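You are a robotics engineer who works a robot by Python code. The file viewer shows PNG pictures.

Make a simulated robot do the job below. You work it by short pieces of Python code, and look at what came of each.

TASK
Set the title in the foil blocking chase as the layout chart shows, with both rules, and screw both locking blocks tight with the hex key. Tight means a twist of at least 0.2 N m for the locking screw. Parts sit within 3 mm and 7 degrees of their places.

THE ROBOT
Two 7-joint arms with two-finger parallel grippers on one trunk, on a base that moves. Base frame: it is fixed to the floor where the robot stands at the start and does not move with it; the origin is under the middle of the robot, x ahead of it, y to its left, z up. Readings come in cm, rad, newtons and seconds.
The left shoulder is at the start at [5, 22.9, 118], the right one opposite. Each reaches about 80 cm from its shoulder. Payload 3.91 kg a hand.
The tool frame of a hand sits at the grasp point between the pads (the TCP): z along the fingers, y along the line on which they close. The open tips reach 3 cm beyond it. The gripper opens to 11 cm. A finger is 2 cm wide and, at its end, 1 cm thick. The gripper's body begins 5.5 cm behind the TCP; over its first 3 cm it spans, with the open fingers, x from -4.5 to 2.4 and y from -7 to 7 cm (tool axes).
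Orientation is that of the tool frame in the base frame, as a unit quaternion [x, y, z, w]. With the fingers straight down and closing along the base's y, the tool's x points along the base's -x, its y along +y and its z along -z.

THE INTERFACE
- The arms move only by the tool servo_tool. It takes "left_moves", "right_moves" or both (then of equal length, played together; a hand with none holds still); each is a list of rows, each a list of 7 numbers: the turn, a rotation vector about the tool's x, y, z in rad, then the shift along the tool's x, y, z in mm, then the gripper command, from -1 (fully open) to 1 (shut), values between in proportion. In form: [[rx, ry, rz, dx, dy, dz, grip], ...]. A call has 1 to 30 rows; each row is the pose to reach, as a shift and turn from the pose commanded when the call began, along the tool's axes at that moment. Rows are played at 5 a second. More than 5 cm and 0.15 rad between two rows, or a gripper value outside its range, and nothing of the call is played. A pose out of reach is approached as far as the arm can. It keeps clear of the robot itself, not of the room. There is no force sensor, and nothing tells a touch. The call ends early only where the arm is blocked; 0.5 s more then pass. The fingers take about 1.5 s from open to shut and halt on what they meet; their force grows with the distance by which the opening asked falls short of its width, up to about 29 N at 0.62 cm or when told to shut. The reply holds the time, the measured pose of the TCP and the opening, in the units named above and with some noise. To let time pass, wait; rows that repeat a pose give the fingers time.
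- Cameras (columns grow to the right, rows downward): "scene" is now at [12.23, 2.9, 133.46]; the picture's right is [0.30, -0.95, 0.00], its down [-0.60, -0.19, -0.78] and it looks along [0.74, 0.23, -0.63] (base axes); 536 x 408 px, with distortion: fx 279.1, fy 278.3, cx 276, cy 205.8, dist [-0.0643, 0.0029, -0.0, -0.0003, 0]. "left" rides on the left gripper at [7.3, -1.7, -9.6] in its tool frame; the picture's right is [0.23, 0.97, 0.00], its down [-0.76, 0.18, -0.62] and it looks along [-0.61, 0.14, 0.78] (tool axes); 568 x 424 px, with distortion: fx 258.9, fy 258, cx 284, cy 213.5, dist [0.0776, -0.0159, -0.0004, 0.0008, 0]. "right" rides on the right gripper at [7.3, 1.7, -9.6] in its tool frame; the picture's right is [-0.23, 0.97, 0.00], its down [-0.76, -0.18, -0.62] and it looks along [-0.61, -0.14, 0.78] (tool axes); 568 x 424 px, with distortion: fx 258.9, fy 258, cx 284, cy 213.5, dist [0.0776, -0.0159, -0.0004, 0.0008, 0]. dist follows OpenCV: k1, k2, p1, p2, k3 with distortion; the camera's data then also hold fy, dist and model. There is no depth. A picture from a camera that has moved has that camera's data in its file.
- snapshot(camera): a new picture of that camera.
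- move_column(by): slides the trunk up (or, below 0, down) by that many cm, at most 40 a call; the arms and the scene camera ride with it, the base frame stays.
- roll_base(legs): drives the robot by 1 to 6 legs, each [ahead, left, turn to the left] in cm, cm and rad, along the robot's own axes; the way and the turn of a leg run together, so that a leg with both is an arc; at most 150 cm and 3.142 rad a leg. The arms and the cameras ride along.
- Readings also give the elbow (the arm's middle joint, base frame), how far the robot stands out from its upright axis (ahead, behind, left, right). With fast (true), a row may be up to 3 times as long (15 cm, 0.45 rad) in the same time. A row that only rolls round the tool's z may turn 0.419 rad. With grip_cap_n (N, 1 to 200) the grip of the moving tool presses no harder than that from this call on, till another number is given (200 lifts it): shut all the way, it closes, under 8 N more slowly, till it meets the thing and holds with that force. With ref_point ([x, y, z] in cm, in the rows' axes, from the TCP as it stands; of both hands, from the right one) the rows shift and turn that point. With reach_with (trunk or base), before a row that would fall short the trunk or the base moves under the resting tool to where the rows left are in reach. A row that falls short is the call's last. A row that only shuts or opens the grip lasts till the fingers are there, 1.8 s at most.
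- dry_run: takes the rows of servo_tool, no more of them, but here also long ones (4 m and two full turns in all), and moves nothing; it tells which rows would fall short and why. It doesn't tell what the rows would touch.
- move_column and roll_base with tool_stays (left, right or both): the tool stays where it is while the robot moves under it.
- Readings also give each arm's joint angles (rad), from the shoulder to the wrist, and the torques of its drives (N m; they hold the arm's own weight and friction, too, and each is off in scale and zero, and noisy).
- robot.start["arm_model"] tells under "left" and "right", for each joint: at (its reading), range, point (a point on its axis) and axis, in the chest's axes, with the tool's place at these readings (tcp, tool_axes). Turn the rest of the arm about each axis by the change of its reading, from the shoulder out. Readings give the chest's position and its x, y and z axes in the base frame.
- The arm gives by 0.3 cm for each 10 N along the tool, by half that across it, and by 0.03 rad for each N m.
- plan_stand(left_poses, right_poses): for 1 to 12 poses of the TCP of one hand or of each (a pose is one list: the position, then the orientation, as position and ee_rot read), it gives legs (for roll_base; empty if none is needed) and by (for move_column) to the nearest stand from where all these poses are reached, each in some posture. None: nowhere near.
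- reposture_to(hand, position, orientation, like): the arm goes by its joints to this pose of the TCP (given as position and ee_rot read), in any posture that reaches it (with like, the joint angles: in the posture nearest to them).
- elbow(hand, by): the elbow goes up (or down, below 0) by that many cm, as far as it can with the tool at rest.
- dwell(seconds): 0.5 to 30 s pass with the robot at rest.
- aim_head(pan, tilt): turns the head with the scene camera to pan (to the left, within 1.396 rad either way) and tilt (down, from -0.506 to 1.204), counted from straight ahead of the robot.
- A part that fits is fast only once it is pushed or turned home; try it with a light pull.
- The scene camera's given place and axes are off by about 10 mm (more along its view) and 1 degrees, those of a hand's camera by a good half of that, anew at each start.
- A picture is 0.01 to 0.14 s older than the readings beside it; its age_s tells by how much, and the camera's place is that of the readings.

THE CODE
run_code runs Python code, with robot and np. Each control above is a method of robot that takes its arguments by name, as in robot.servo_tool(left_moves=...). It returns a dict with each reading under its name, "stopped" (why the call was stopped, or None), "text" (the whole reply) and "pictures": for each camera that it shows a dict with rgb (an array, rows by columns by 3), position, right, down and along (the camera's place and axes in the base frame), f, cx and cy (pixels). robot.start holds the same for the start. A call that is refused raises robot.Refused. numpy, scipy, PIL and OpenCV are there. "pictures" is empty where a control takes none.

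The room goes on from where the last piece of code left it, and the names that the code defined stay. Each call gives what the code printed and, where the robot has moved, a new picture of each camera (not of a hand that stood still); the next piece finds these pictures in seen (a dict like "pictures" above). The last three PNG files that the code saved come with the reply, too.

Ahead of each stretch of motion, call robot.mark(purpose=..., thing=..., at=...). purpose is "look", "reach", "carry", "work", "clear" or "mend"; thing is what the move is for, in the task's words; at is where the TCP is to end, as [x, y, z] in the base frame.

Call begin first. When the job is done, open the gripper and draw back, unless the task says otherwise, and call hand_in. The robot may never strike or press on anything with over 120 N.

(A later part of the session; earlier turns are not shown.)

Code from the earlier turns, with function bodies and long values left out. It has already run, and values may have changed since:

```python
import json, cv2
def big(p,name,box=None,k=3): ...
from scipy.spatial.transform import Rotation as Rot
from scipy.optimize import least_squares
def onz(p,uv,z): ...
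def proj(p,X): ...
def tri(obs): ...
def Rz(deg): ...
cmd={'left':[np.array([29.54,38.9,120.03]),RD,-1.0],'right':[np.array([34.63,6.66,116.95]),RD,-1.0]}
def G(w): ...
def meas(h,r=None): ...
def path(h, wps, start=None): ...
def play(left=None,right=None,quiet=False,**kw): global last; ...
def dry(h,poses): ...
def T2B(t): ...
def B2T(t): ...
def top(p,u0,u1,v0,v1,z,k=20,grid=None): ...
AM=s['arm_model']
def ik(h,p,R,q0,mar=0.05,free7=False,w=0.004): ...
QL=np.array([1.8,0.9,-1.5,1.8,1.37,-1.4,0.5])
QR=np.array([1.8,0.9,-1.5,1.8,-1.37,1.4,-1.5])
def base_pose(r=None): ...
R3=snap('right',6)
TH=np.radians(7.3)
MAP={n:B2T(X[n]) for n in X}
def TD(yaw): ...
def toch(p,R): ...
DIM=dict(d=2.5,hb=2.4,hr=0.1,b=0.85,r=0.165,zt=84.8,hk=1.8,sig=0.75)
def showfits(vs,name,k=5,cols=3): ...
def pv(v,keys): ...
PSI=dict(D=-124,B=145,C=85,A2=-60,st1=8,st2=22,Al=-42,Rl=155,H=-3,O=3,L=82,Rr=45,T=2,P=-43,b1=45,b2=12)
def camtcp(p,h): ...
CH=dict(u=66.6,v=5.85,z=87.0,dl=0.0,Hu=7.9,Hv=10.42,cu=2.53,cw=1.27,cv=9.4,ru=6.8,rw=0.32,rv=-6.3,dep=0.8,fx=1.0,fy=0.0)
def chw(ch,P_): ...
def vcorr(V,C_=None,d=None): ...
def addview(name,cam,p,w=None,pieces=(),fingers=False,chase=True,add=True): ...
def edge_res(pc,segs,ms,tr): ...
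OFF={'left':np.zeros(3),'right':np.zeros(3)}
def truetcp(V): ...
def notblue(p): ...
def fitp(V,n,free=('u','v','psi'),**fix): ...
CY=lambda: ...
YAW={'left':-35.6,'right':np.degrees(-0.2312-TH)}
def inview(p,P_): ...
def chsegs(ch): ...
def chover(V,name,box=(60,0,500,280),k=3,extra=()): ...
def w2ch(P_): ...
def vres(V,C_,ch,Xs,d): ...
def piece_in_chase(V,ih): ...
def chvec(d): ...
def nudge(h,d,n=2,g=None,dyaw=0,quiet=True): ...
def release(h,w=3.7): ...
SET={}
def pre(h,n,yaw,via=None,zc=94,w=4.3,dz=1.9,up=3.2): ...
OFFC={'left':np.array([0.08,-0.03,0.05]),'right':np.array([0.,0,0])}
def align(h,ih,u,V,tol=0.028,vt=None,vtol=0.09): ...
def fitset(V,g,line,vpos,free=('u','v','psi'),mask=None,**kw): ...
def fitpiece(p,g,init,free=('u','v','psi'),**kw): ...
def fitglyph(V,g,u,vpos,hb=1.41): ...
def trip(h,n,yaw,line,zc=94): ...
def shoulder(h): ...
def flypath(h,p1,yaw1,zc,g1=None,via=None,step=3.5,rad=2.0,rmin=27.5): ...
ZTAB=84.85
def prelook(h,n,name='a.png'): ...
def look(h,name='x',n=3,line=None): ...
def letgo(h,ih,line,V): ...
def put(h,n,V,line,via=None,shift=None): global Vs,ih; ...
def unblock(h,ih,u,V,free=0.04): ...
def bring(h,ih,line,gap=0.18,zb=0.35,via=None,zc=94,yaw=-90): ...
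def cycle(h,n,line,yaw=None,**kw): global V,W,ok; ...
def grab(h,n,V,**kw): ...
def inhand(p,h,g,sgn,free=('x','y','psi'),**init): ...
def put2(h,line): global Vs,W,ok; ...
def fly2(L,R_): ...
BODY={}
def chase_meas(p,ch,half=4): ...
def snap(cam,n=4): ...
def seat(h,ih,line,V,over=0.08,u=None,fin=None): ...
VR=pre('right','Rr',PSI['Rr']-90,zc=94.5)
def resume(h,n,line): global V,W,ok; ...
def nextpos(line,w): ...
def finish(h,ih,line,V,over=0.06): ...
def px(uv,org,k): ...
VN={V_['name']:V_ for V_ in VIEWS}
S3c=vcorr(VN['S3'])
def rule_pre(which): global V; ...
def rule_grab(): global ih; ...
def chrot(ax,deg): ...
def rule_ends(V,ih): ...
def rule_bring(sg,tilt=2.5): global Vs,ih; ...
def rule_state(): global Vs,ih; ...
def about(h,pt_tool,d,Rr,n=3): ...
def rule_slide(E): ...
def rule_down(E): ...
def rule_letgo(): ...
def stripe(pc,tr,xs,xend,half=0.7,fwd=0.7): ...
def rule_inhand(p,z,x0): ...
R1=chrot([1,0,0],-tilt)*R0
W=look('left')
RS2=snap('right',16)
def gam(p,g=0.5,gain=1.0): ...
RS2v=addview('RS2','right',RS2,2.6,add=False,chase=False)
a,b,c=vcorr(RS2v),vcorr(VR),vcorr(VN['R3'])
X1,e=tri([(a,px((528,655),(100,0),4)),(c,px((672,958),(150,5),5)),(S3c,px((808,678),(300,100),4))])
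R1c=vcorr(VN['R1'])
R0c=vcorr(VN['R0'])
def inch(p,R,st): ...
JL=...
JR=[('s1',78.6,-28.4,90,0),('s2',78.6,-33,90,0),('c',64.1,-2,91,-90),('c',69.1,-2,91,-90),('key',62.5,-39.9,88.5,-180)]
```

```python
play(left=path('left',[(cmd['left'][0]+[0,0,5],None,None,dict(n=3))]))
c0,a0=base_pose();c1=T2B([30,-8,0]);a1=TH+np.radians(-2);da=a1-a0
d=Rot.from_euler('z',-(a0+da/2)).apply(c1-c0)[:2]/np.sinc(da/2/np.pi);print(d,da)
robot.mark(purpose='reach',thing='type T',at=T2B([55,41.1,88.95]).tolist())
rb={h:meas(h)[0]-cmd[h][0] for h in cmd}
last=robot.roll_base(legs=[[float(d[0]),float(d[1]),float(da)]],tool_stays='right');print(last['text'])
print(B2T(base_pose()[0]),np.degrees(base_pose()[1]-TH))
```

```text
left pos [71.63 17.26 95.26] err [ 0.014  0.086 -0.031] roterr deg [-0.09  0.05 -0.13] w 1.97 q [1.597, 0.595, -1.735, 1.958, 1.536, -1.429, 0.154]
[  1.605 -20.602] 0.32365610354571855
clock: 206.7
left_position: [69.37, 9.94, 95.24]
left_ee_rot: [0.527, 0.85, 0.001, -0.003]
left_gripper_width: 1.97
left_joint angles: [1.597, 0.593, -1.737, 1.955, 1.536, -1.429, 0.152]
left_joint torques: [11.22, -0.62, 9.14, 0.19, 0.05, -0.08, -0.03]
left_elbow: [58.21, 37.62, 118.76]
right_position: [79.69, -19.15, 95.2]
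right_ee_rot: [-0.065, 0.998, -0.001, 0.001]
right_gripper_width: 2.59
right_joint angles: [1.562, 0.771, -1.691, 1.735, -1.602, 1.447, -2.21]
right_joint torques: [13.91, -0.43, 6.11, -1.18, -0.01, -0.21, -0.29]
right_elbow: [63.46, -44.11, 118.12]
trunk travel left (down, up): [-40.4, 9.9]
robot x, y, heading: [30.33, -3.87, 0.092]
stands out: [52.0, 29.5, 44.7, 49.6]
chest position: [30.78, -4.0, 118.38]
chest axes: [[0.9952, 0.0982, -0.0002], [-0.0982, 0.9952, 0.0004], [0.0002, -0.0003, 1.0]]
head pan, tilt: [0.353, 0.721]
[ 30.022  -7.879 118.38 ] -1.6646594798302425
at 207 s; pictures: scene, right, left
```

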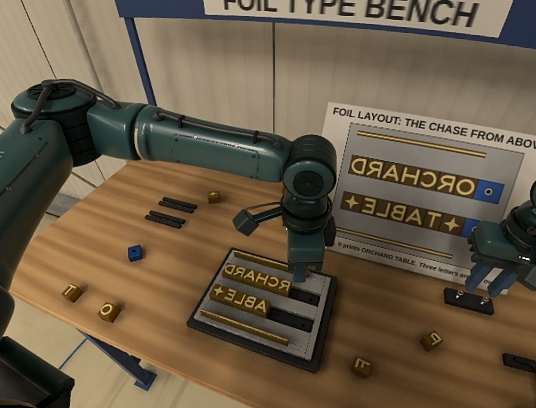

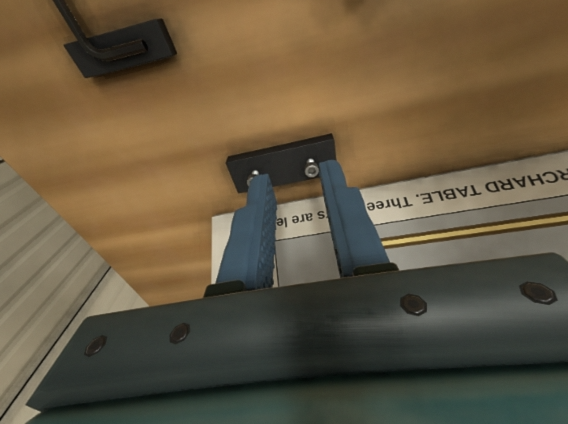

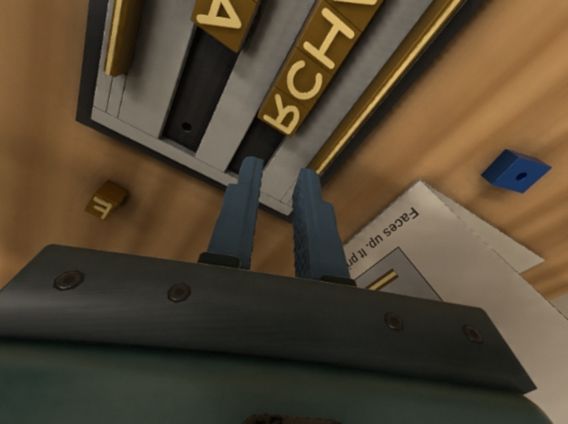

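```python
def yaw_of(R):
    y=R.apply([0,1,0]);return np.degrees(np.arctan2(y[1],y[0])-TH)-90
for h in cmd:
    p,R=meas(h);y=yaw_of(R);y=y+360*np.round((YAW[h]-y)/360);YAW[h]=y;cmd[h][0]=p;cmd[h][1]=TD(y)
print(YAW)
OFFC['left']=np.array([0.05,0,0]);W=look('left');chover(W,'c.png',(60,0,470,290),3)
OFFC['left']=w2ch(truetcp(W)[0])-w2ch(cmd['left'][0]);OFF['left']=chvec(OFFC['left']*[1,1,0]);print(OFFC)
print(trip('left','T',PSI['T']-90,-1))
```

```text
{'left': np.float64(-70.89756801959395), 'right': np.float64(0.1527381793852527)}
 look n=39 out=0 rms=0.09 sd [0.022 0.038 0.029] tcp [ 3.561 -4.861  8.243] true-cmd [ 0.082 -0.068  0.002] read-cmd [0. 0. 0.] lm [('C', np.float64(0.02)), ('R', np.float64(0.03))]
{'left': array([ 0.082, -0.068,  0.002]), 'right': array([ 0.38, -0.08,  0.05])}
(13, 'every row is in reach')
at 207 s; pictures: scene, c.png
```

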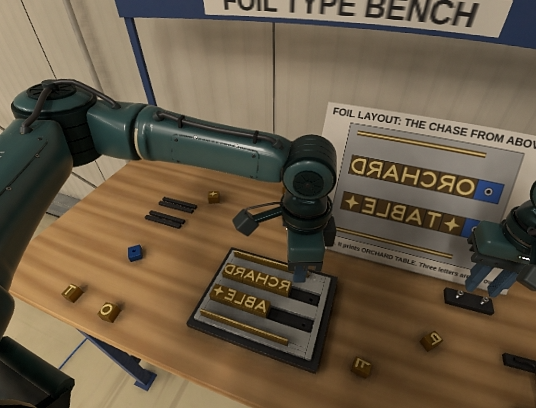

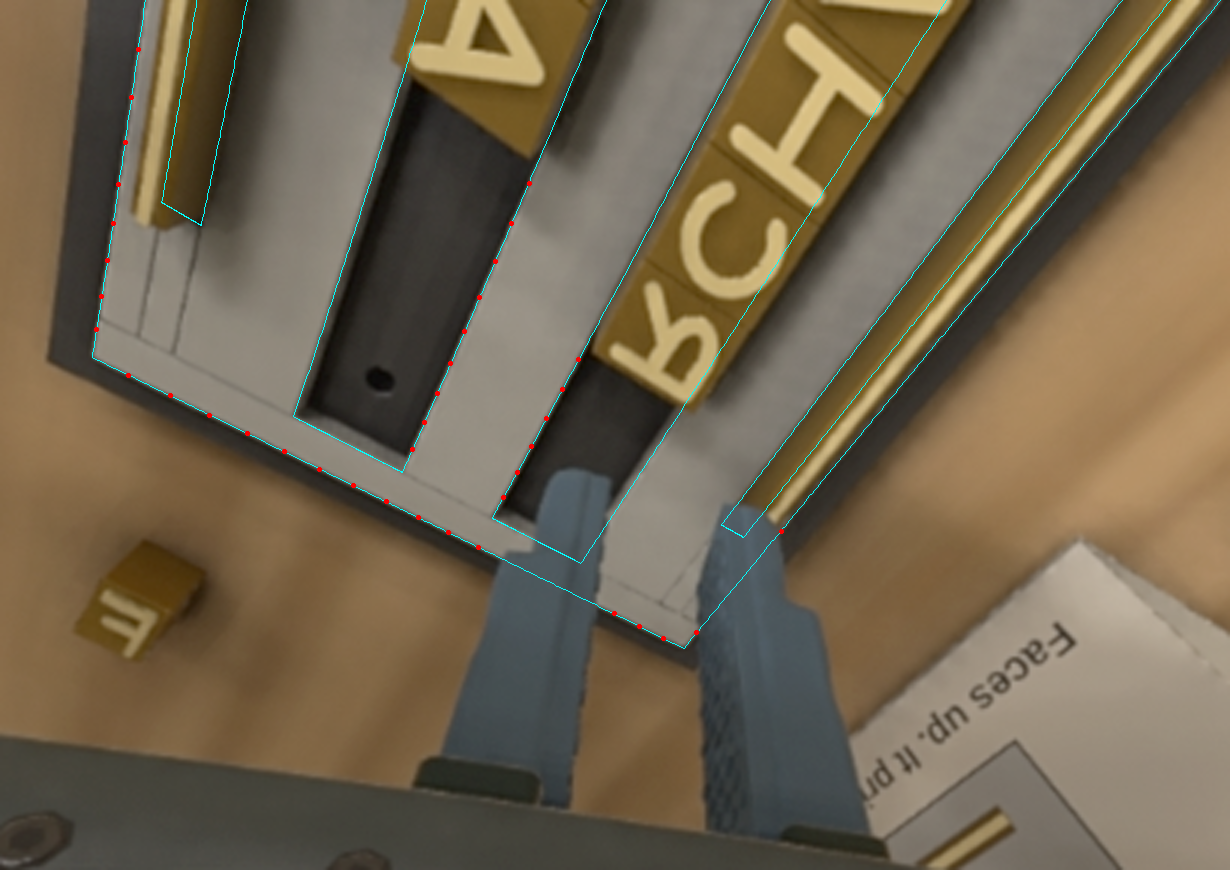

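```python
RU={1:6.725,-1:-6.745};HV=-7.825;HOLES_OPEN={1:True,-1:True}
def occl(p):
    I=p['rgb'].astype(int);return BODY[p['hand']]|(cv2.dilate((I[...,2]>I[...,0]+9).astype(np.uint8),np.ones((7,7),np.uint8))>0)
def stripe_pts(pc):
    out=[];oc=occl(pc);G_=pc['rgb'][...,1].astype(np.float32);ys=np.arange(-.55,.55,.01)
    for sg in(1,-1):
        for x in np.arange(-5.5,9,1.0):
            X_,Y_=np.meshgrid(x+np.linspace(-.25,.25,5),ys,indexing='ij');Pw=chw(CH,np.c_[RU[sg]+Y_.ravel(),X_.ravel(),np.full(X_.size,1.50)])
            if not inview(pc,Pw).all(): continue
            uv=proj(pc,Pw).astype(np.float32)
            if uv.min()<1 or uv[:,0].max()>565 or uv[:,1].max()>421 or oc[uv[:,1].astype(int),uv[:,0].astype(int)].any(): continue
            c=cv2.remap(pc['rgb'].astype(np.float32),uv[:,0].reshape(X_.shape),uv[:,1].reshape(X_.shape),cv2.INTER_CUBIC).mean(0)
            pr=c[:,0]+c[:,1]-1.3*c[:,2];k=np.r_[-np.ones(13),np.ones(26),-np.ones(13)];j=np.convolve(pr,k,'valid').argmax()+26;sl=slice(j-22,j+22);sp=pr[sl]
            lo=max(sp[:8].min(),sp[-8:].min());w=np.maximum(sp-(sp.max()+lo)/2,0)
            if sp.max()-lo>25: out.append((sg,proj(pc,chw(CH,[RU[sg]+(ys[sl]*w).sum()/w.sum(),x,1.50]))))
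    return out
def hole_pt(pc,P_,rad=0.3):
    if not inview(pc,P_)[0]: return None
    c=proj(pc,P_);r=rad*pc['f']/((P_-pc['position'])@pc['along']);m=int(r*1.6+3);x0,y0=(c-m).round().astype(int)
    if x0<0 or y0<0 or x0+2*m>567 or y0+2*m>423: return None
    if BODY[pc['hand']][y0:y0+2*m+1,x0:x0+2*m+1].any(): return None
    I=pc['rgb'][y0:y0+2*m+1,x0:x0+2*m+1].astype(float).sum(2);bg=np.median(I);lo=np.sort(I.ravel())[3]
    if lo>0.55*bg or np.percentile(I,92)>1.5*bg+10: return None
    w=np.clip((bg*.85-I)/(bg*.85-lo),0,1);w[w<.25]=0;yy,xx=np.mgrid[:2*m+1,:2*m+1]
    return np.array([x0+(w*xx).sum()/w.sum(),y0+(w*yy).sum()/w.sum()])
def look(h,name='x',n=3,line=None,quiet=False):
    V=dict(name=name,cam=h,p=snap(h,n),w=last[h+'_gripper_width'],d=np.zeros(6),pts={},fits={},ch=[],fi=[]);V['c']=camtcp(V['p'],h)[0]
    V['cmd']=cmd[h][0].copy();V['read']=meas(h)[0];V['d'][:3]=0.5*(V['cmd']+chvec(OFFC[h])+V['read'])-V['c'];d0=V['d'].copy();V['lm']=[];st=[];ho=[]
    for hf in(7,4,3):
        pc=vcorr(V);V['ch']=[m for m in chase_meas(pc,CH,hf) if m[0]%20<12];sg=chsegs(CH);st=stripe_pts(pc)
        ho=[(ln,uv) for ln in(1,-1) if HOLES_OPEN[ln] for uv in[hole_pt(pc,chw(CH,[CH['cu']*ln,HV,-0.78]))] if uv is not None]
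        if hf==4:
            for ln in(1,-1):
                for g,vp,w in [x for x in SET[ln] if x[0]!='K'][-3:]:
                    r=fitglyph(V,g,CH['cu']*ln,vp)
                    if r is not None and r[3]<11 and abs(r[1]-vp)<.45 and abs(r[0]-CH['cu']*ln)<.25: V['lm'].append((g,ln,vp,proj(pc,chw(CH,[r[0],r[1],1.53]))))
        def lmres(pc):
            o=[]
            for g,ln,vp,uv in V['lm']: q=w2ch(onz(pc,uv,CH['z']+1.53));o+=[(q[1]-vp)/0.03,(q[0]-CH['cu']*ln)/0.05]
            for s_,uv in st: o.append((w2ch(onz(pc,uv,CH['z']+1.5))[0]-RU[s_])/0.035)
            for ln,uv in ho: q=w2ch(onz(pc,uv,CH['z']-.78));o+=[(q[1]-HV)/0.04,(q[0]-CH['cu']*ln)/0.02]
            return o
        f=lambda d:np.r_[edge_res(vcorr(V,None,d),sg,V['ch'],lambda P_:chw(CH,P_))/0.3,lmres(vcorr(V,None,d)),(d[:3]-d0[:3])/.15,d[3:]/.003]
        so=least_squares(f,V['d'],loss='cauchy' if hf<7 else 'soft_l1',f_scale=1.5,x_scale=[1,1,1,.1,.1,.1]);V['d']=so.x
    r=so.fun[:len(V['ch'])]*.3;V['sd']=np.sqrt(np.diag(np.linalg.pinv(so.jac.T@so.jac)));pc=vcorr(V)
    V['lmv']={(ln,vp):w2ch(onz(pc,uv,CH['z']+1.53))[1] for g,ln,vp,uv in V['lm']}
    if not quiet: print(' look n=%d/%d/%d out=%d'%(len(r),len(st),len(ho),(abs(so.fun)>4).sum()),'sd',V['sd'][:3],'tcp',w2ch(truetcp(V)[0]),'true-cmd',w2ch(truetcp(V)[0])-w2ch(V['cmd']),'read-cmd',w2ch(V['read'])-w2ch(V['cmd']),'lm',' '.join('%s%.2f'%(g,V['lmv'][(ln,vp)]-vp) for g,ln,vp,uv in V['lm']))
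    return V
W=look('left');pc=vcorr(W);print([(s_,w2ch(onz(pc,uv,CH['z']+1.5)).round(2)[:2]) for s_,uv in stripe_pts(pc)])
cycle('left','T',-1)
```

```text
look n=39/12/2 out=2 sd [0.02  0.032 0.024] tcp [ 3.562 -4.833  8.218] true-cmd [ 0.083 -0.04  -0.024] read-cmd [0. 0. 0.] lm C0.03 R0.04
[(1, array([ 6.75, -3.5 ])), (1, array([ 6.74, -2.5 ])), (1, array([ 6.75, -1.5 ])), (1, array([ 6.74, -0.5 ])), (1, array([6.74, 0.5 ])), (1, array([6.74, 1.5 ])), (1, array([6.74, 2.5 ])), (1, array([6.74, 3.5 ])), (1, array([6.74, 4.5 ])), (-1, array([-6.75, -5.5 ])), (-1, array([-6.76, -4.5 ])), (-1, array([-6.75, -3.5 ]))]
(13, 'every row is in reach')
left pos [49.18 47.79 92.7 ] err [0.094 0.002 0.472] roterr deg [ 0.31  0.19 -0.11] w 4.24 q [1.602, 1.993, -1.826, 2.122, 1.435, -1.389, -1.384]
Tpre 0 0 {}
T u=54.832 v=41.351 psi=-0.920 w=1.947 d=2.474 rms=3.950
T u=54.833 v=41.354 psi=-0.995 rms=4.371 map [54.838 41.335 87.128]
left pos [49.06 47.83 89.27] err [-0.018  0.171  0.32 ] roterr deg [ 0.23  0.26 -0.23] w 2.46 q [1.557, 1.962, -1.915, 2.096, 1.386, -1.265, -1.4]
in hand x=0.261 y=-0.049 z=4.260 psi=0.428 w=2.024 rms=7.685
left pos [62.94 10.9  91.71] err [-0.174  0.117  0.153] roterr deg [ 0.4   0.11 -0.39] w 0.0 q [1.536, 0.677, -1.803, 2.183, 1.401, -1.388, -0.019]
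 look n=29/20/1 out=0 sd [0.016 0.019 0.013] tcp [-2.66  -3.119  4.671] true-cmd [-0.046  0.027  0.113] read-cmd [-0.158  0.138  0.153] lm H-0.01 C0.01 R0.03 A-0.01
piece [-2.662 -2.853  0.411] want -2.527 -2.952 yaw -0.29 tilt [-0.107  0.065]
 look n=30/19/1 out=0 sd [0.015 0.019 0.012] tcp [-2.4   -3.169  3.993] true-cmd [ 0.08  -0.023  0.016] read-cmd [0.024 0.087 0.124] lm H-0.01 C0.02 R0.04 A-0.01
entered? [-2.407 -2.905 -0.267] [-0.182  0.031]
 look n=28/20/1 out=0 sd [0.015 0.018 0.013] tcp [-2.616 -2.624  3.434] true-cmd [-0.065  0.068  0.001] read-cmd [-0.133  0.047  0.099] lm H-0.01 C0.01 R0.03 A-0.01
seated [-2.624 -2.368 -0.827] want v -2.532 yaw -0.33 [-0.186 -0.069]
 look n=25/16/1 out=0 sd [0.011 0.018 0.014] tcp [-2.628 -2.635  3.397] true-cmd [-0.077  0.058 -0.035] read-cmd [-0.123  0.045  0.099] lm H-0.02 C0.01 R0.02 A-0.01
set T glyph None box u=-1.755 v=-2.499 psi=26.879 rms=13.088 held -2.368225636989158 chart -2.612
at 219 s; pictures: scene, left, a.png, b.png, c.png
```

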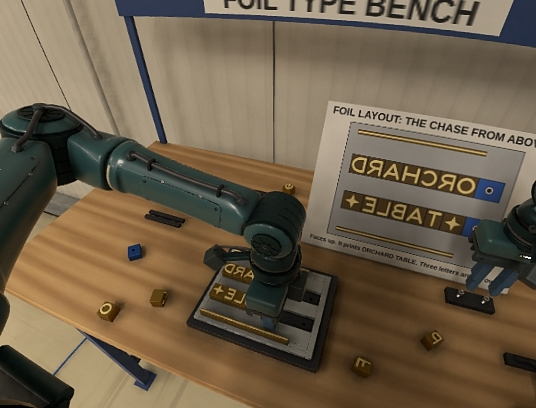

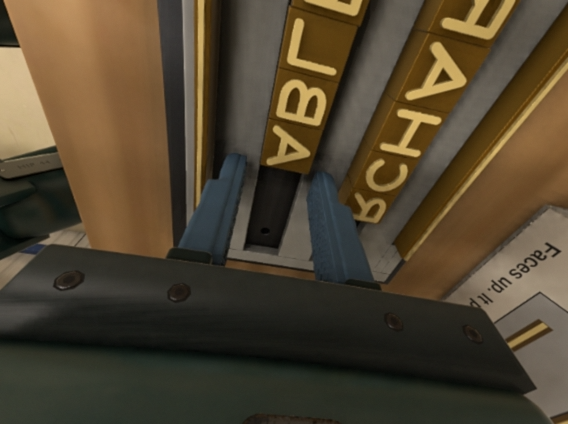

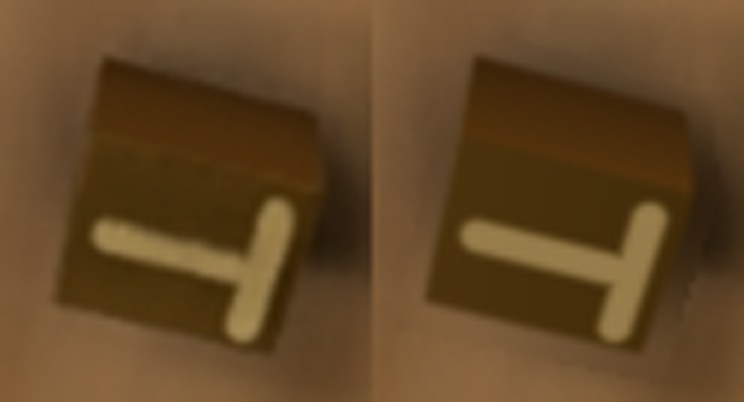

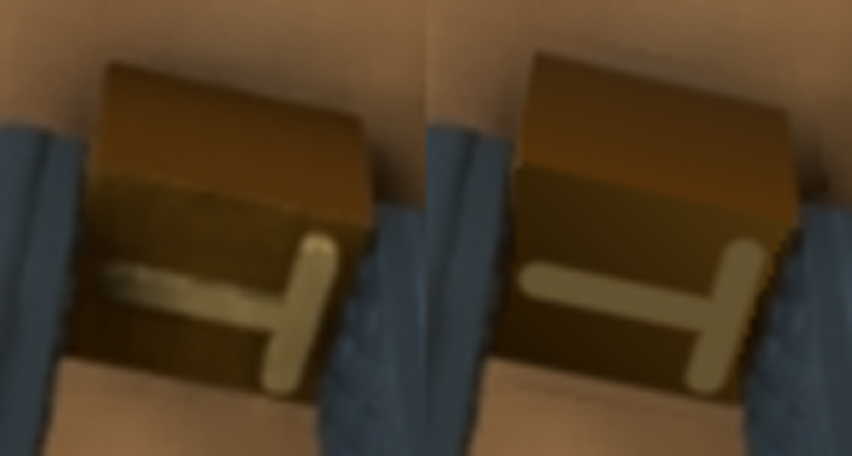

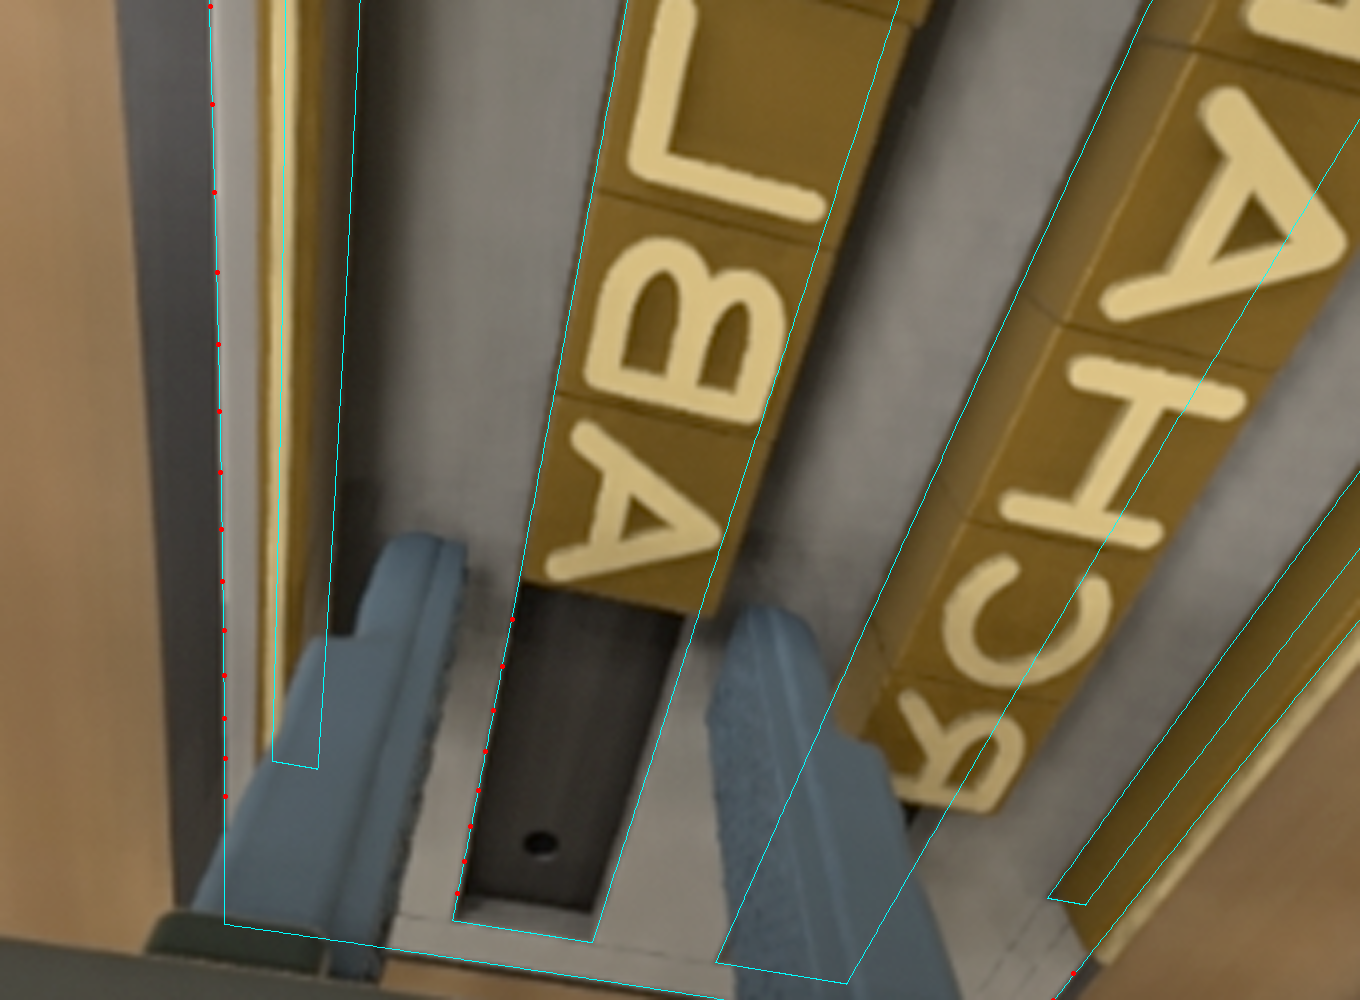

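```python
SET[-1].pop();print(SET[-1])
S6=snap('scene',8);big(S6,'a.png',(85,235,195,335),12)
V6=addview('S6','scene',S6,None,['O','b1'],add=False,chase=False)
for n in('O','b1'): print(n,B2T(onz(vcorr(V6),V6['pts'][n],MAP[n][2]))-MAP[n])
top(vcorr(V6),50,64,19,36,87.1,60,1).save('b.png')
```

```text
[('S', 8.05, 2.68), ('E', 5.70071269955142, 1.8539999999999999), ('L', 3.8077121738576087, 1.826), ('B', 1.903458184054577, 2.018), ('A', -0.28409599359565063, 2.434)]
S6 0 0 {'O': (np.float64(4.7), 9.1), 'b1': (np.float64(-48.3), 7.6)}
O [-0.02   0.017  0.   ]
b1 [0.025 0.021 0.   ]
at 219 s; pictures: a.png, b.png
```

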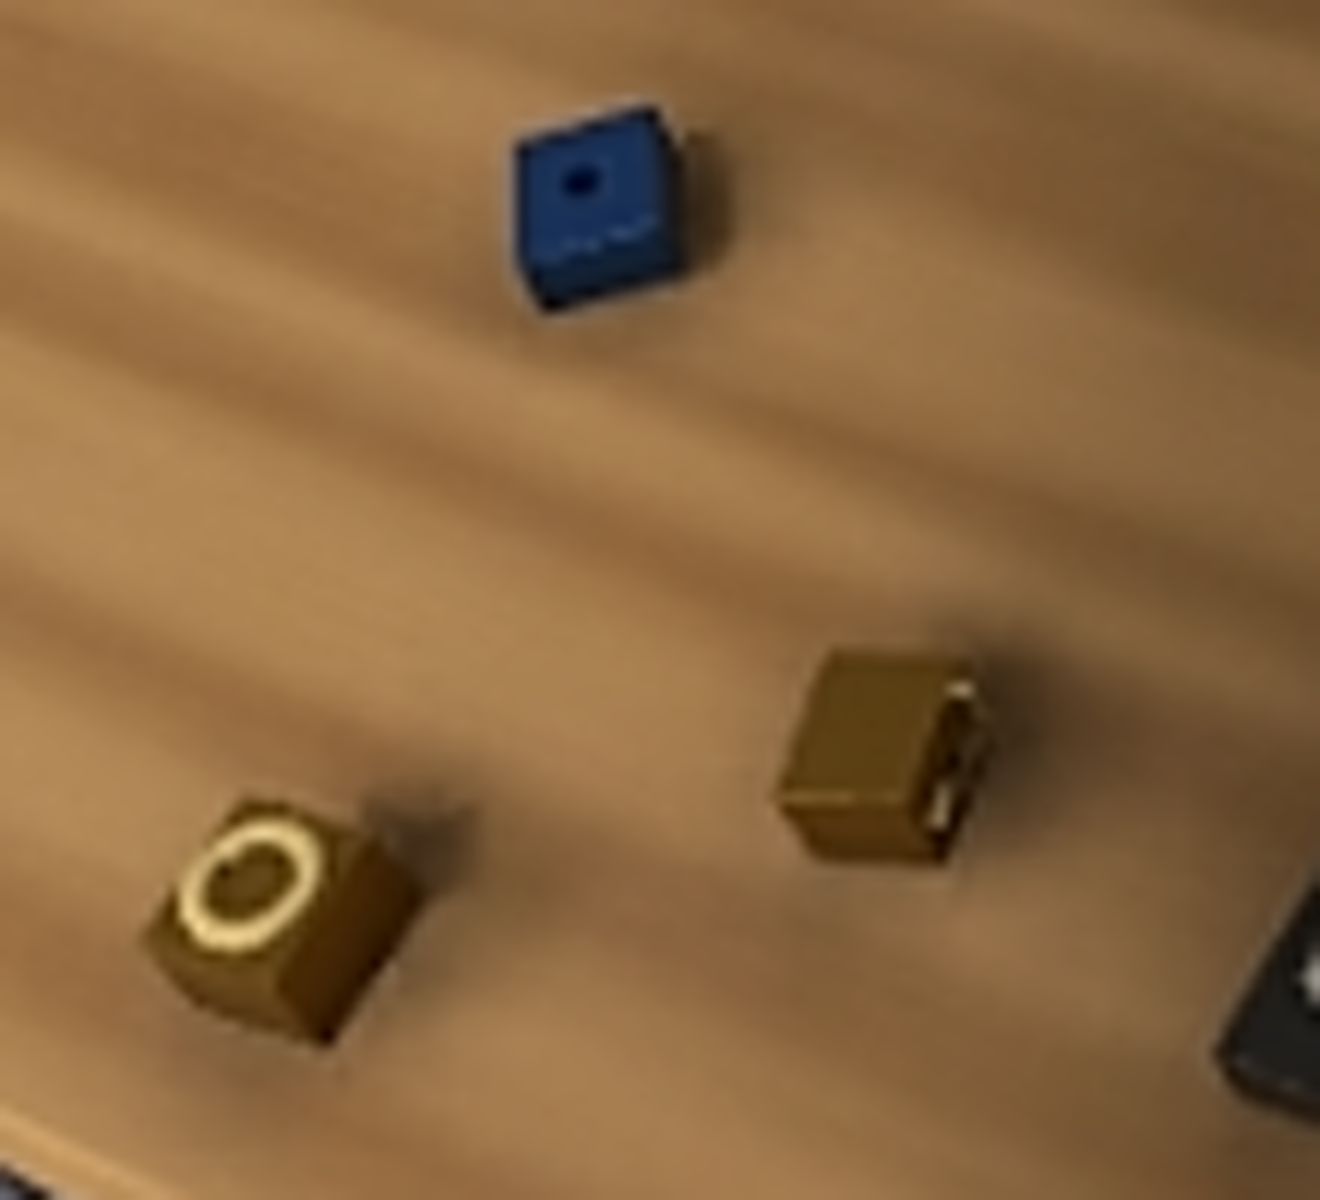

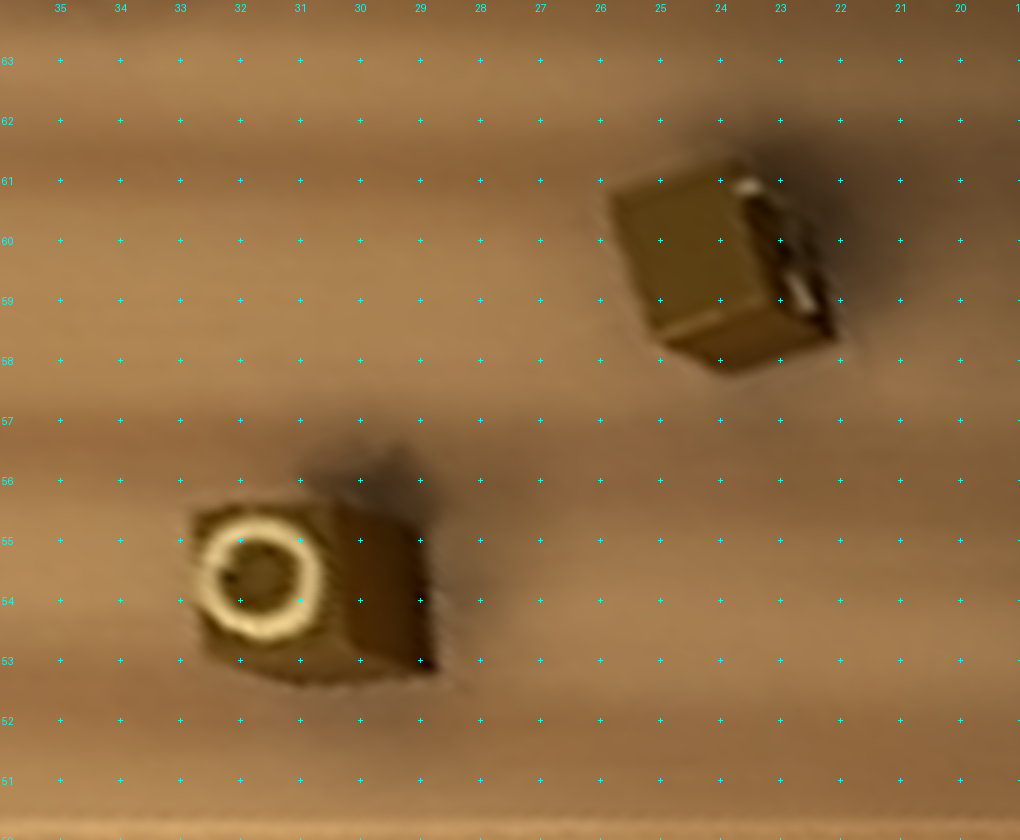

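```python
import inspect
for k in ['MAP','PSI','GL','WID','AA','DIM','THING','LAY','SET','CH','OFF','OFFC','UB','YH','YAW','HOLES_OPEN','ZTAB']:
    print(k,globals().get(k))
print({h:(B2T(cmd[h][0]).round(2),cmd[h][2]) for h in cmd})
print(last['text'])
S=snap('scene');big(S,'s.png',k=2)
L=snap('left');big(L,'l.png',k=2)
```

```text
MAP {'A2': array([97.1 , 23.85, 87.1 ]), 'Al': array([73.744, 51.946, 87.128]), 'B': array([95.621, 49.522, 87.128]), 'C': array([96.809, 34.019, 87.128]), 'D': array([89.431, 43.805, 87.128]), 'E': array([62.04, 59.58, 87.13]), 'F': array([ 60.665, -12.213,  87.329]), 'G': array([98.309, 11.429, 87.329]), 'H': array([ 56.433, -18.854,  87.128]), 'L': array([ 55.156, -30.853,  87.128]), 'O': array([54.376, 31.633, 87.128]), 'P': array([ 68.241, -23.212,  87.128]), 'Rl': array([66.51 , 44.766, 87.128]), 'Rr': array([ 76.244, -15.831,  87.128]), 'T': array([54.838, 41.335, 87.128]), 'b1': array([67.336, 36.389, 86.335]), 'b2': array([87.899,  8.364, 86.335]), 'c1a': array([70.366, 15.136, 87.05 ]), 'c1b': array([67.86 , 15.162, 87.05 ]), 'c2b': array([62.843, 15.147, 87.05 ]), 'cFL': array([74.519, 16.339, 87.05 ]), 'cFR': array([74.54 , -4.544, 87.05 ]), 'cNL': array([58.721, 16.162, 87.05 ]), 'cNR': array([58.613, -4.519, 87.05 ]), 'ca': array([82.707,  3.753, 85.469]), 'cb': array([ 82.688, -38.521,  85.469]), 's1': array([ 78.832, -28.465,  87.378]), 's2': array([ 78.823, -32.973,  87.378]), 'st1': array([102.533,  38.347,  87.128]), 'st2': array([89.158, 28.942, 87.128])}
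PSI {'D': -125.6, 'B': 143, 'C': 79, 'A2': 66, 'st1': 11, 'st2': 23.8, 'Al': -42, 'Rl': 159.5, 'H': -3.4, 'O': 4.5, 'L': 80, 'Rr': 46, 'T': 1, 'P': -47, 'b1': -48.7, 'b2': 14.3, 'E': 162.5}
GL {'D': 'D', 'B': 'B', 'C': 'C', 'A2': 'A', 'st1': 'S', 'st2': 'S', 'Al': 'A', 'Rl': 'R', 'H': 'H', 'O': 'O', 'L': 'L', 'Rr': 'R', 'T': 'T', 'P': 'P', 'E': 'E', 'b1': 'K', 'b2': 'K', 'F': 'F'}
WID {'D': 2.19, 'R': 2.12, 'A': 2.434, 'H': 2.276, 'C': 2.112, 'O': 2.432, 'S': 2.68, 'E': 1.8539999999999999, 'L': 1.826, 'B': 2.018, 'T': 2.024, 'P': 2.0, 'F': 1.95, 'G': 2.4, 'K': 3.0}
AA {'D': 0.735, 'R': 0.7, 'A': 0.857, 'H': 0.778, 'C': 0.696, 'O': 0.856, 'E': 0.567, 'L': 0.553, 'B': 0.649, 'T': 0.652, 'S': 0.96}
DIM {'d': 2.5, 'hb': 2.19, 'hr': 0.14, 'b': 0.835, 'r': 0.18, 'zt': 84.82, 'hk': 1.46, 'sig': 0.62}
THING {'D': 'type D', 'st1': 'type star', 'st2': 'type star', 'Rl': 'type R', 'Rr': 'type R', 'Al': 'type A', 'A2': 'type A', 'H': 'type H', 'C': 'type C', 'O': 'type O', 'E': 'type E', 'L': 'type L', 'B': 'type B', 'T': 'type T', 'b1': 'locking block', 'b2': 'locking block', 'rule': 'rule'}
LAY {1: [np.float64(8.3035), np.float64(6.138), np.float64(3.9115), np.float64(1.5625000000000002), np.float64(-0.7255), np.float64(-2.87), np.float64(-5.148)], -1: [np.float64(8.027000000000001), np.float64(5.673), np.float64(3.7535), np.float64(1.8075), np.float64(-0.392), np.float64(-2.612), np.float64(-5.01)]}
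SET {1: [('D', 8.295, 2.19), ('R', 6.163858171790993, 2.12), ('A', 3.924828107953571, 2.434), ('H', 1.64, 2.25), ('C', -0.6578473207768595, 2.112), ('R', -2.779510465046009, 2.12)], -1: [('S', 8.05, 2.68), ('E', 5.70071269955142, 1.8539999999999999), ('L', 3.8077121738576087, 1.826), ('B', 1.903458184054577, 2.018), ('A', -0.28409599359565063, 2.434)]}
CH {'u': np.float64(66.57876266505329), 'v': np.float64(5.828918300893094), 'z': np.float64(86.99855362914609), 'dl': np.float64(0.0026065581962005056), 'Hu': np.float64(7.818844093522221), 'Hv': np.float64(10.416169021938849), 'cu': np.float64(2.507147770686143), 'cw': np.float64(1.305958044229945), 'cv': np.float64(9.401635905899546), 'ru': np.float64(6.737122350426446), 'rw': np.float64(0.35593606549765844), 'rv': np.float64(-6.353207028023969), 'dep': np.float64(0.7225087069881923), 'fx': np.float64(0.9386528116250946), 'fy': np.float64(0.05362357735457421)}
OFF {'left': array([ 0.09 , -0.056,  0.   ]), 'right': array([ 0.3 , -0.1 ,  0.05])}
OFFC {'left': array([ 0.082, -0.068,  0.002]), 'right': array([ 0.38, -0.08,  0.05])}
UB {'left': -0.02, 'right': 0.0}
YH {'left': 0.005, 'right': -0.005}
YAW {'left': np.float64(-89.85065521630248), 'right': np.float64(0.1527381793852527)}
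HOLES_OPEN {1: True, -1: True}
ZTAB 84.85
{'left': (array([64.03,  3.13, 90.43]), np.float64(0.32727272727272727)), 'right': (array([ 76.61, -29.12,  95.2 ]), 0.5272727272727273)}
clock: 219.1
left_position: [62.99, 11.27, 90.53]
left_ee_rot: [0.662, 0.75, 0.001, -0.003]
left_gripper_width: 3.71
left_joint angles: [1.51, 0.689, -1.82, 2.178, 1.365, -1.368, -0.03]
left_joint torques: [9.98, -0.18, 8.34, 1.42, 0.01, -0.07, 0.01]
left_elbow: [56.69, 40.13, 115.99]
right_position: [79.68, -19.12, 95.22]
right_ee_rot: [-0.065, 0.998, -0.001, 0.001]
right_gripper_width: 2.59
right_joint angles: [1.567, 0.771, -1.689, 1.735, -1.597, 1.452, -2.21]
right_joint torques: [14.53, -0.14, 6.28, -1.29, -0.07, -0.13, -0.13]
right_elbow: [63.29, -43.85, 117.7]
left joints allow a turn about the tool's z of: [2.967, -3.142]
trunk travel left (down, up): [-40.4, 9.9]
robot x, y, heading: [30.33, -3.86, 0.092]
stands out: [51.9, 29.5, 47.6, 49.6]
chest position: [30.77, -4.06, 118.11]
chest axes: [[0.9952, 0.0981, 0.0], [-0.0981, 0.9952, 0.0], [0.0, 0.0, 1.0]]
head pan, tilt: [0.353, 0.721]
at 219 s; pictures: s.png, l.png
```

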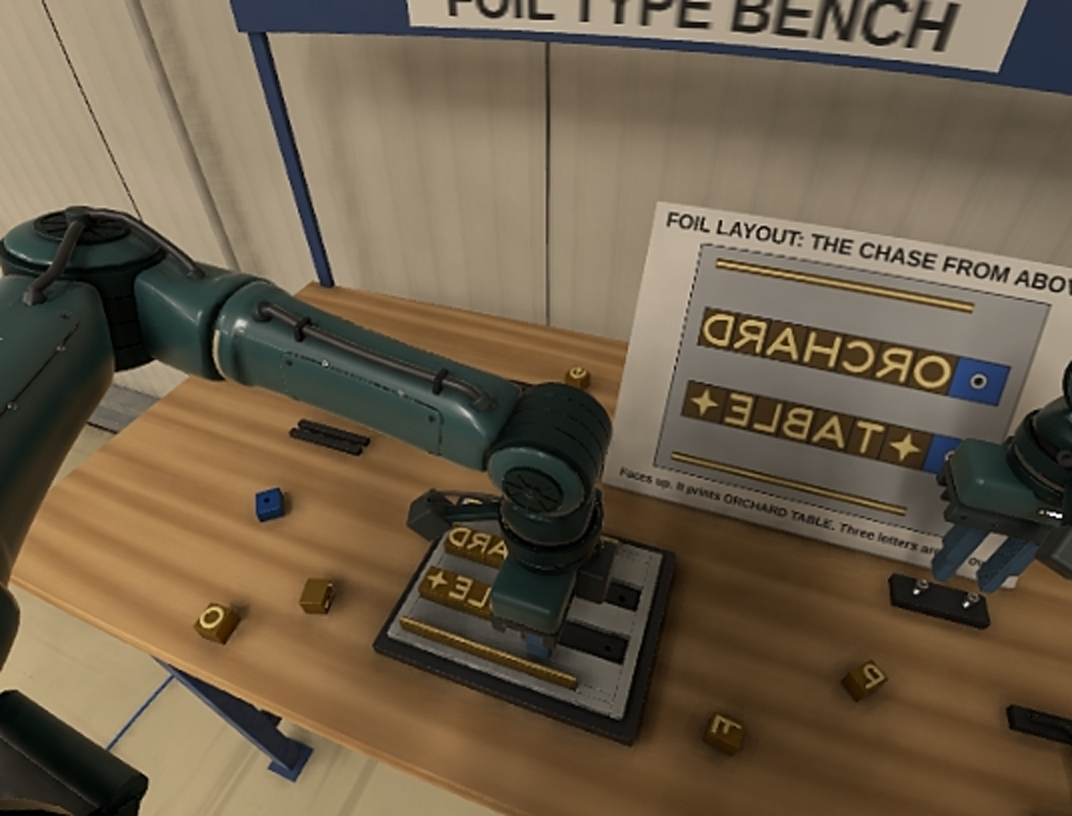

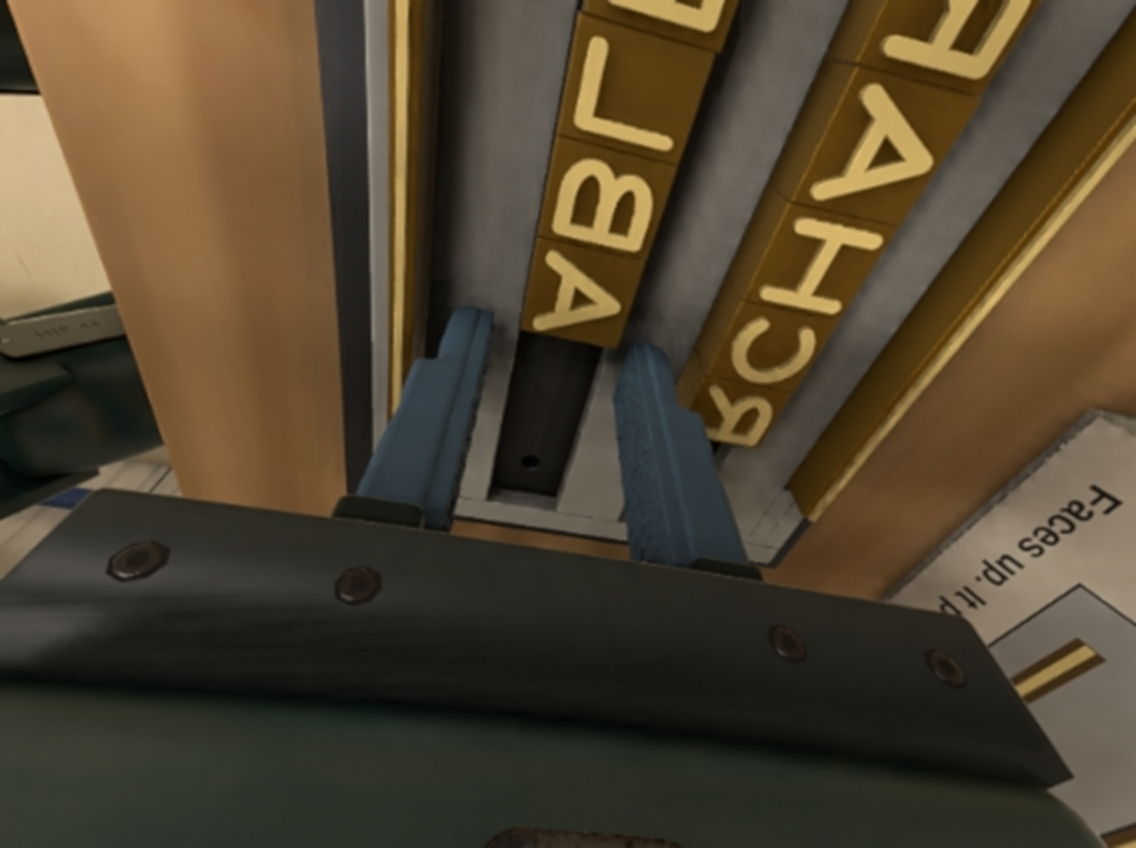

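```python
S=snap('scene',8)
big(gam(S) if False else S,'s.png',(85,270,195,335),10)
```

```text
at 219 s; pictures: s.png
```

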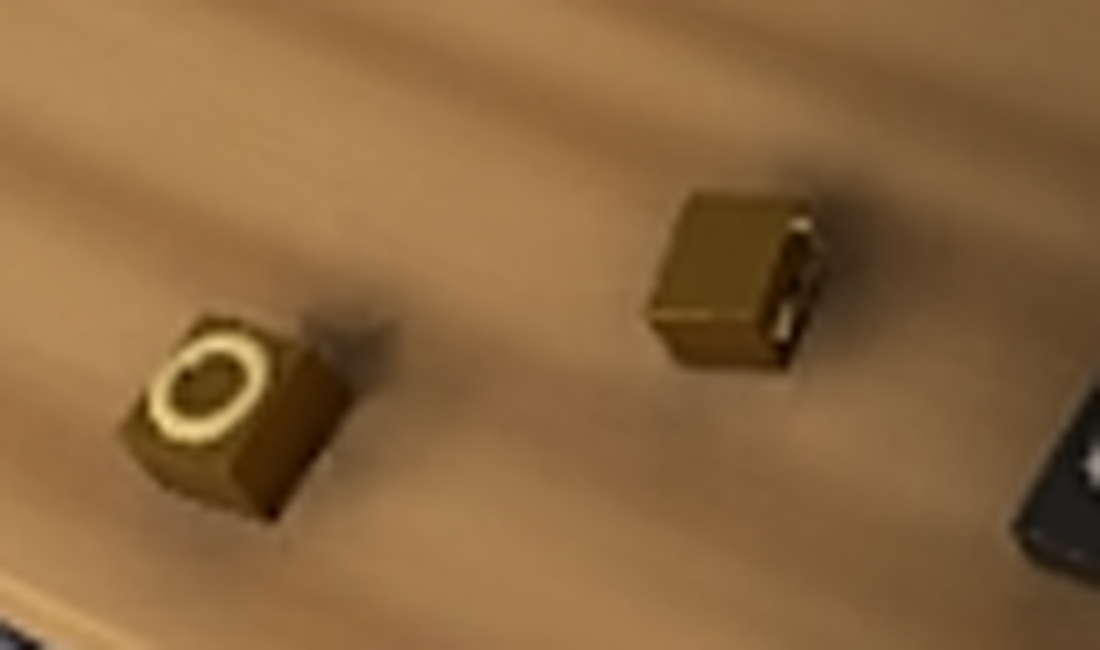

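```python
def avec(psi): return T2B([np.cos(np.radians(psi)),np.sin(np.radians(psi)),0.])
def nvec(psi): return avec(psi-90)
def TT(psi,tilt): return Rot.from_rotvec(avec(psi)*np.radians(tilt))*TD(psi-90)
def sidepf(flip=False):
    def pf(v):
        a=avec(v['psi']);n=nvec(v['psi']);Y=-a if flip else a
        R=Rot.from_matrix(np.c_[np.cross(Y,n),Y,n]);return T2B([v['u'],v['v'],v['zt']+v['w']/2])-n*v['hb']/2,R
    return pf
VS=addview('S7','scene',S,add=False,chase=False);VS['d']=V6['d'].copy()
pc=vcorr(VS)
res=[]
for fl in(False,True):
    v=fitpiece(pc,'T',dict(u=59.6,v=24.2,psi=16),posefn=sidepf(fl));print(fl,pv(v,('u','v','psi')));res.append(v)
vo=fitp(VS,'O');print(pv(vo,('u','v','psi')))
showfits(res+[vo],'a.png',8)
def tilted_tcp(u,v,psi,al,back=0):
    R=TT(psi,al);a=np.radians(al);tip=T2B([u,v,ZTAB+0.22+np.sin(a)])+nvec(psi)*(-0.875+np.cos(a))
    return tip-R.apply([0,0,3+back]),R
pp,RP=tilted_tcp(59.6,24.2,16,35,3.5);pg,_=tilted_tcp(59.6,24.2,16,35)
def flytilt(h,p1,psi,al,zc,g):
    P_=flypath(h,p1,psi-90,zc,g,step=2.6);n=len(P_);out=[]
    for i,(p,R,g_) in enumerate(P_):
        s=np.clip(((i+1)/n-0.2)/0.75,0,1);s=s-0.4*np.sin(2*np.pi*s)/(2*np.pi)
        out.append((p,R*Rot.from_rotvec([0,np.radians(al)*s,0]),g_))
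    return out
A=flytilt('left',pp,16,35,94,G(4.4));print(len(A),(A[-1][1]*RP.inv()).magnitude(),max((A[i+1][1]*A[i][1].inv()).magnitude() for i in range(len(A)-1)))
cen=T2B([59.6,24.2,ZTAB+1.01]);loc=RP.inv().apply(cen-pg)
B=[(pg,RP,1.)]
for s in np.linspace(0,1,6)[1:]:
    R=TT(16*(1-s),35-80*s);B.append((T2B([59.6+1.9*s,24.2,ZTAB+2.4])-R.apply(loc),R,1.))
print(dry('left',A+B))
print(AM['left']['lim'])
q=np.array(last['left_joint angles'])
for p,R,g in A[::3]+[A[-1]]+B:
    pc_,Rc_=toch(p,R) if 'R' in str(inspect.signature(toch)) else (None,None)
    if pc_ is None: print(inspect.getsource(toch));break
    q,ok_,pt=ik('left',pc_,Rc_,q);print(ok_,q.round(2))
```

```text
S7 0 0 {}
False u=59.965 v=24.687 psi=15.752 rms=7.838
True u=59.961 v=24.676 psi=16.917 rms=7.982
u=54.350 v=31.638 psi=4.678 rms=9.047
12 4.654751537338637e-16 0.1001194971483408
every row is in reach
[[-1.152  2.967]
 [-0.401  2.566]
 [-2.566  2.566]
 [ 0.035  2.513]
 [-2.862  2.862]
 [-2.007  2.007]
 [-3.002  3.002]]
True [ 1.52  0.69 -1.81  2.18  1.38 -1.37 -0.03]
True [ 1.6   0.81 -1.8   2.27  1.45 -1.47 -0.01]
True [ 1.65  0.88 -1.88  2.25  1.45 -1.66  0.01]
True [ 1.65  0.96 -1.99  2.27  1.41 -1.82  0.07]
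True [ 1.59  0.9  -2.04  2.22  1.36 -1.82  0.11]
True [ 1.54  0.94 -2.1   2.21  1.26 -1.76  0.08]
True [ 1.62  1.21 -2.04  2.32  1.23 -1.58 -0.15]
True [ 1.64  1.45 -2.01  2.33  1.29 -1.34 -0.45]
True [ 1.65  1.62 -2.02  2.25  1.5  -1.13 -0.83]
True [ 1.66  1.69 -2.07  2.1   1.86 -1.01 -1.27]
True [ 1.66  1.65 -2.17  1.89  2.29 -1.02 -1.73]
at 219 s; pictures: scene
```

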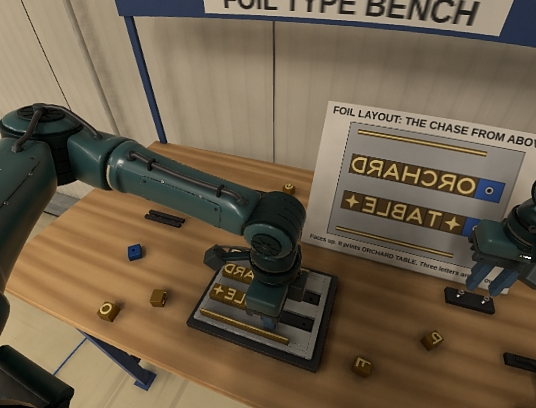

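```python
import os;print(os.getcwd())
showfits(res+[vo],'fit1.png',8)
```

```text
/workdir/runs/start0
at 219 s; pictures: none, as the robot has not moved
```

View /workdir/runs/start0/fit1.png

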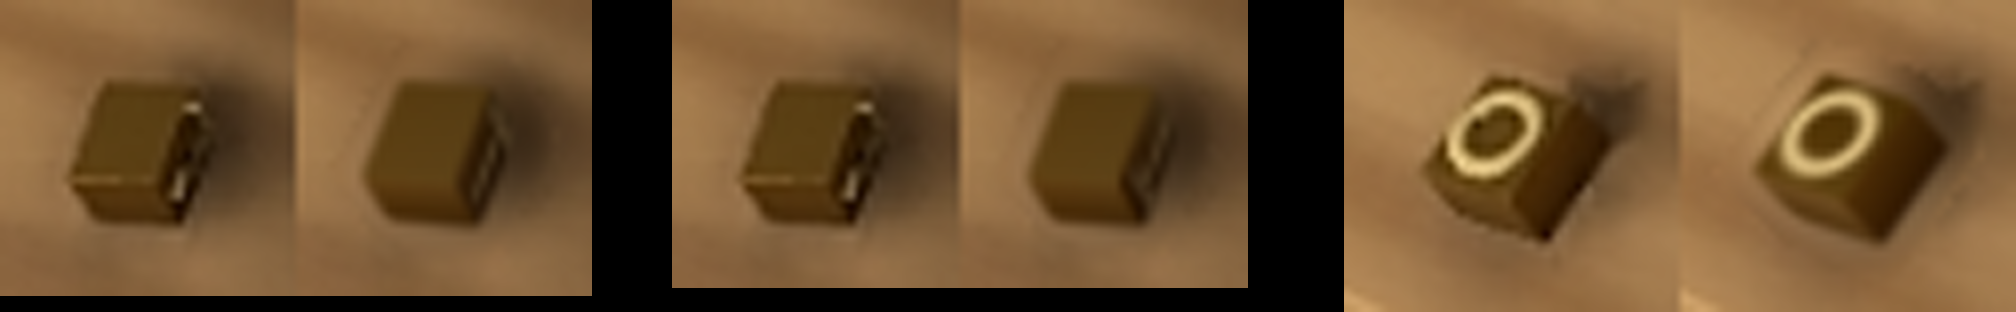

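```python
pp,RP=tilted_tcp(59.96,24.68,16,35,3.5);pg,_=tilted_tcp(59.96,24.68,16,35)
robot.mark(purpose='mend',thing='type T',at=pg.tolist())
A=flytilt('left',pp-OFF['left'],16,35,94,G(4.4))
r=play(left=A);YAW['left']=-74
def sidelook():
    h='left'
    V=addview('Tside',h,snap(h,4),last[h+'_gripper_width'],add=False,chase=False);V['cmd']=cmd[h][0].copy()
    V['d'][2]=0.5*(cmd[h][0][2]+meas(h)[0][2])-V['c'][2]-ZTAB+DIM['zt'];pc=vcorr(V);res=[]
    for fl in(False,True):
        v=fitpiece(pc,'T',dict(u=59.96,v=24.68,psi=16),posefn=sidepf(fl),mask=notblue(pc));print(fl,pv(v,('u','v','psi')));res.append(v)
    showfits(res,'a.png',4);V['res']=res;return V
VT=sidelook();big(VT['p'],'b.png',k=2)
```

```text
left pos [57.69 28.95 91.28] err [-0.011  0.168  0.312] roterr deg [ 0.39  0.31 -0.14] w 4.39 q [1.567, 0.913, -2.026, 2.204, 1.333, -1.824, 0.077]
Tside 0 0 {}
False u=59.974 v=24.730 psi=16.789 rms=4.924
True u=59.976 v=24.726 psi=16.568 rms=5.039
at 222 s; pictures: scene, left, a.png, b.png
```

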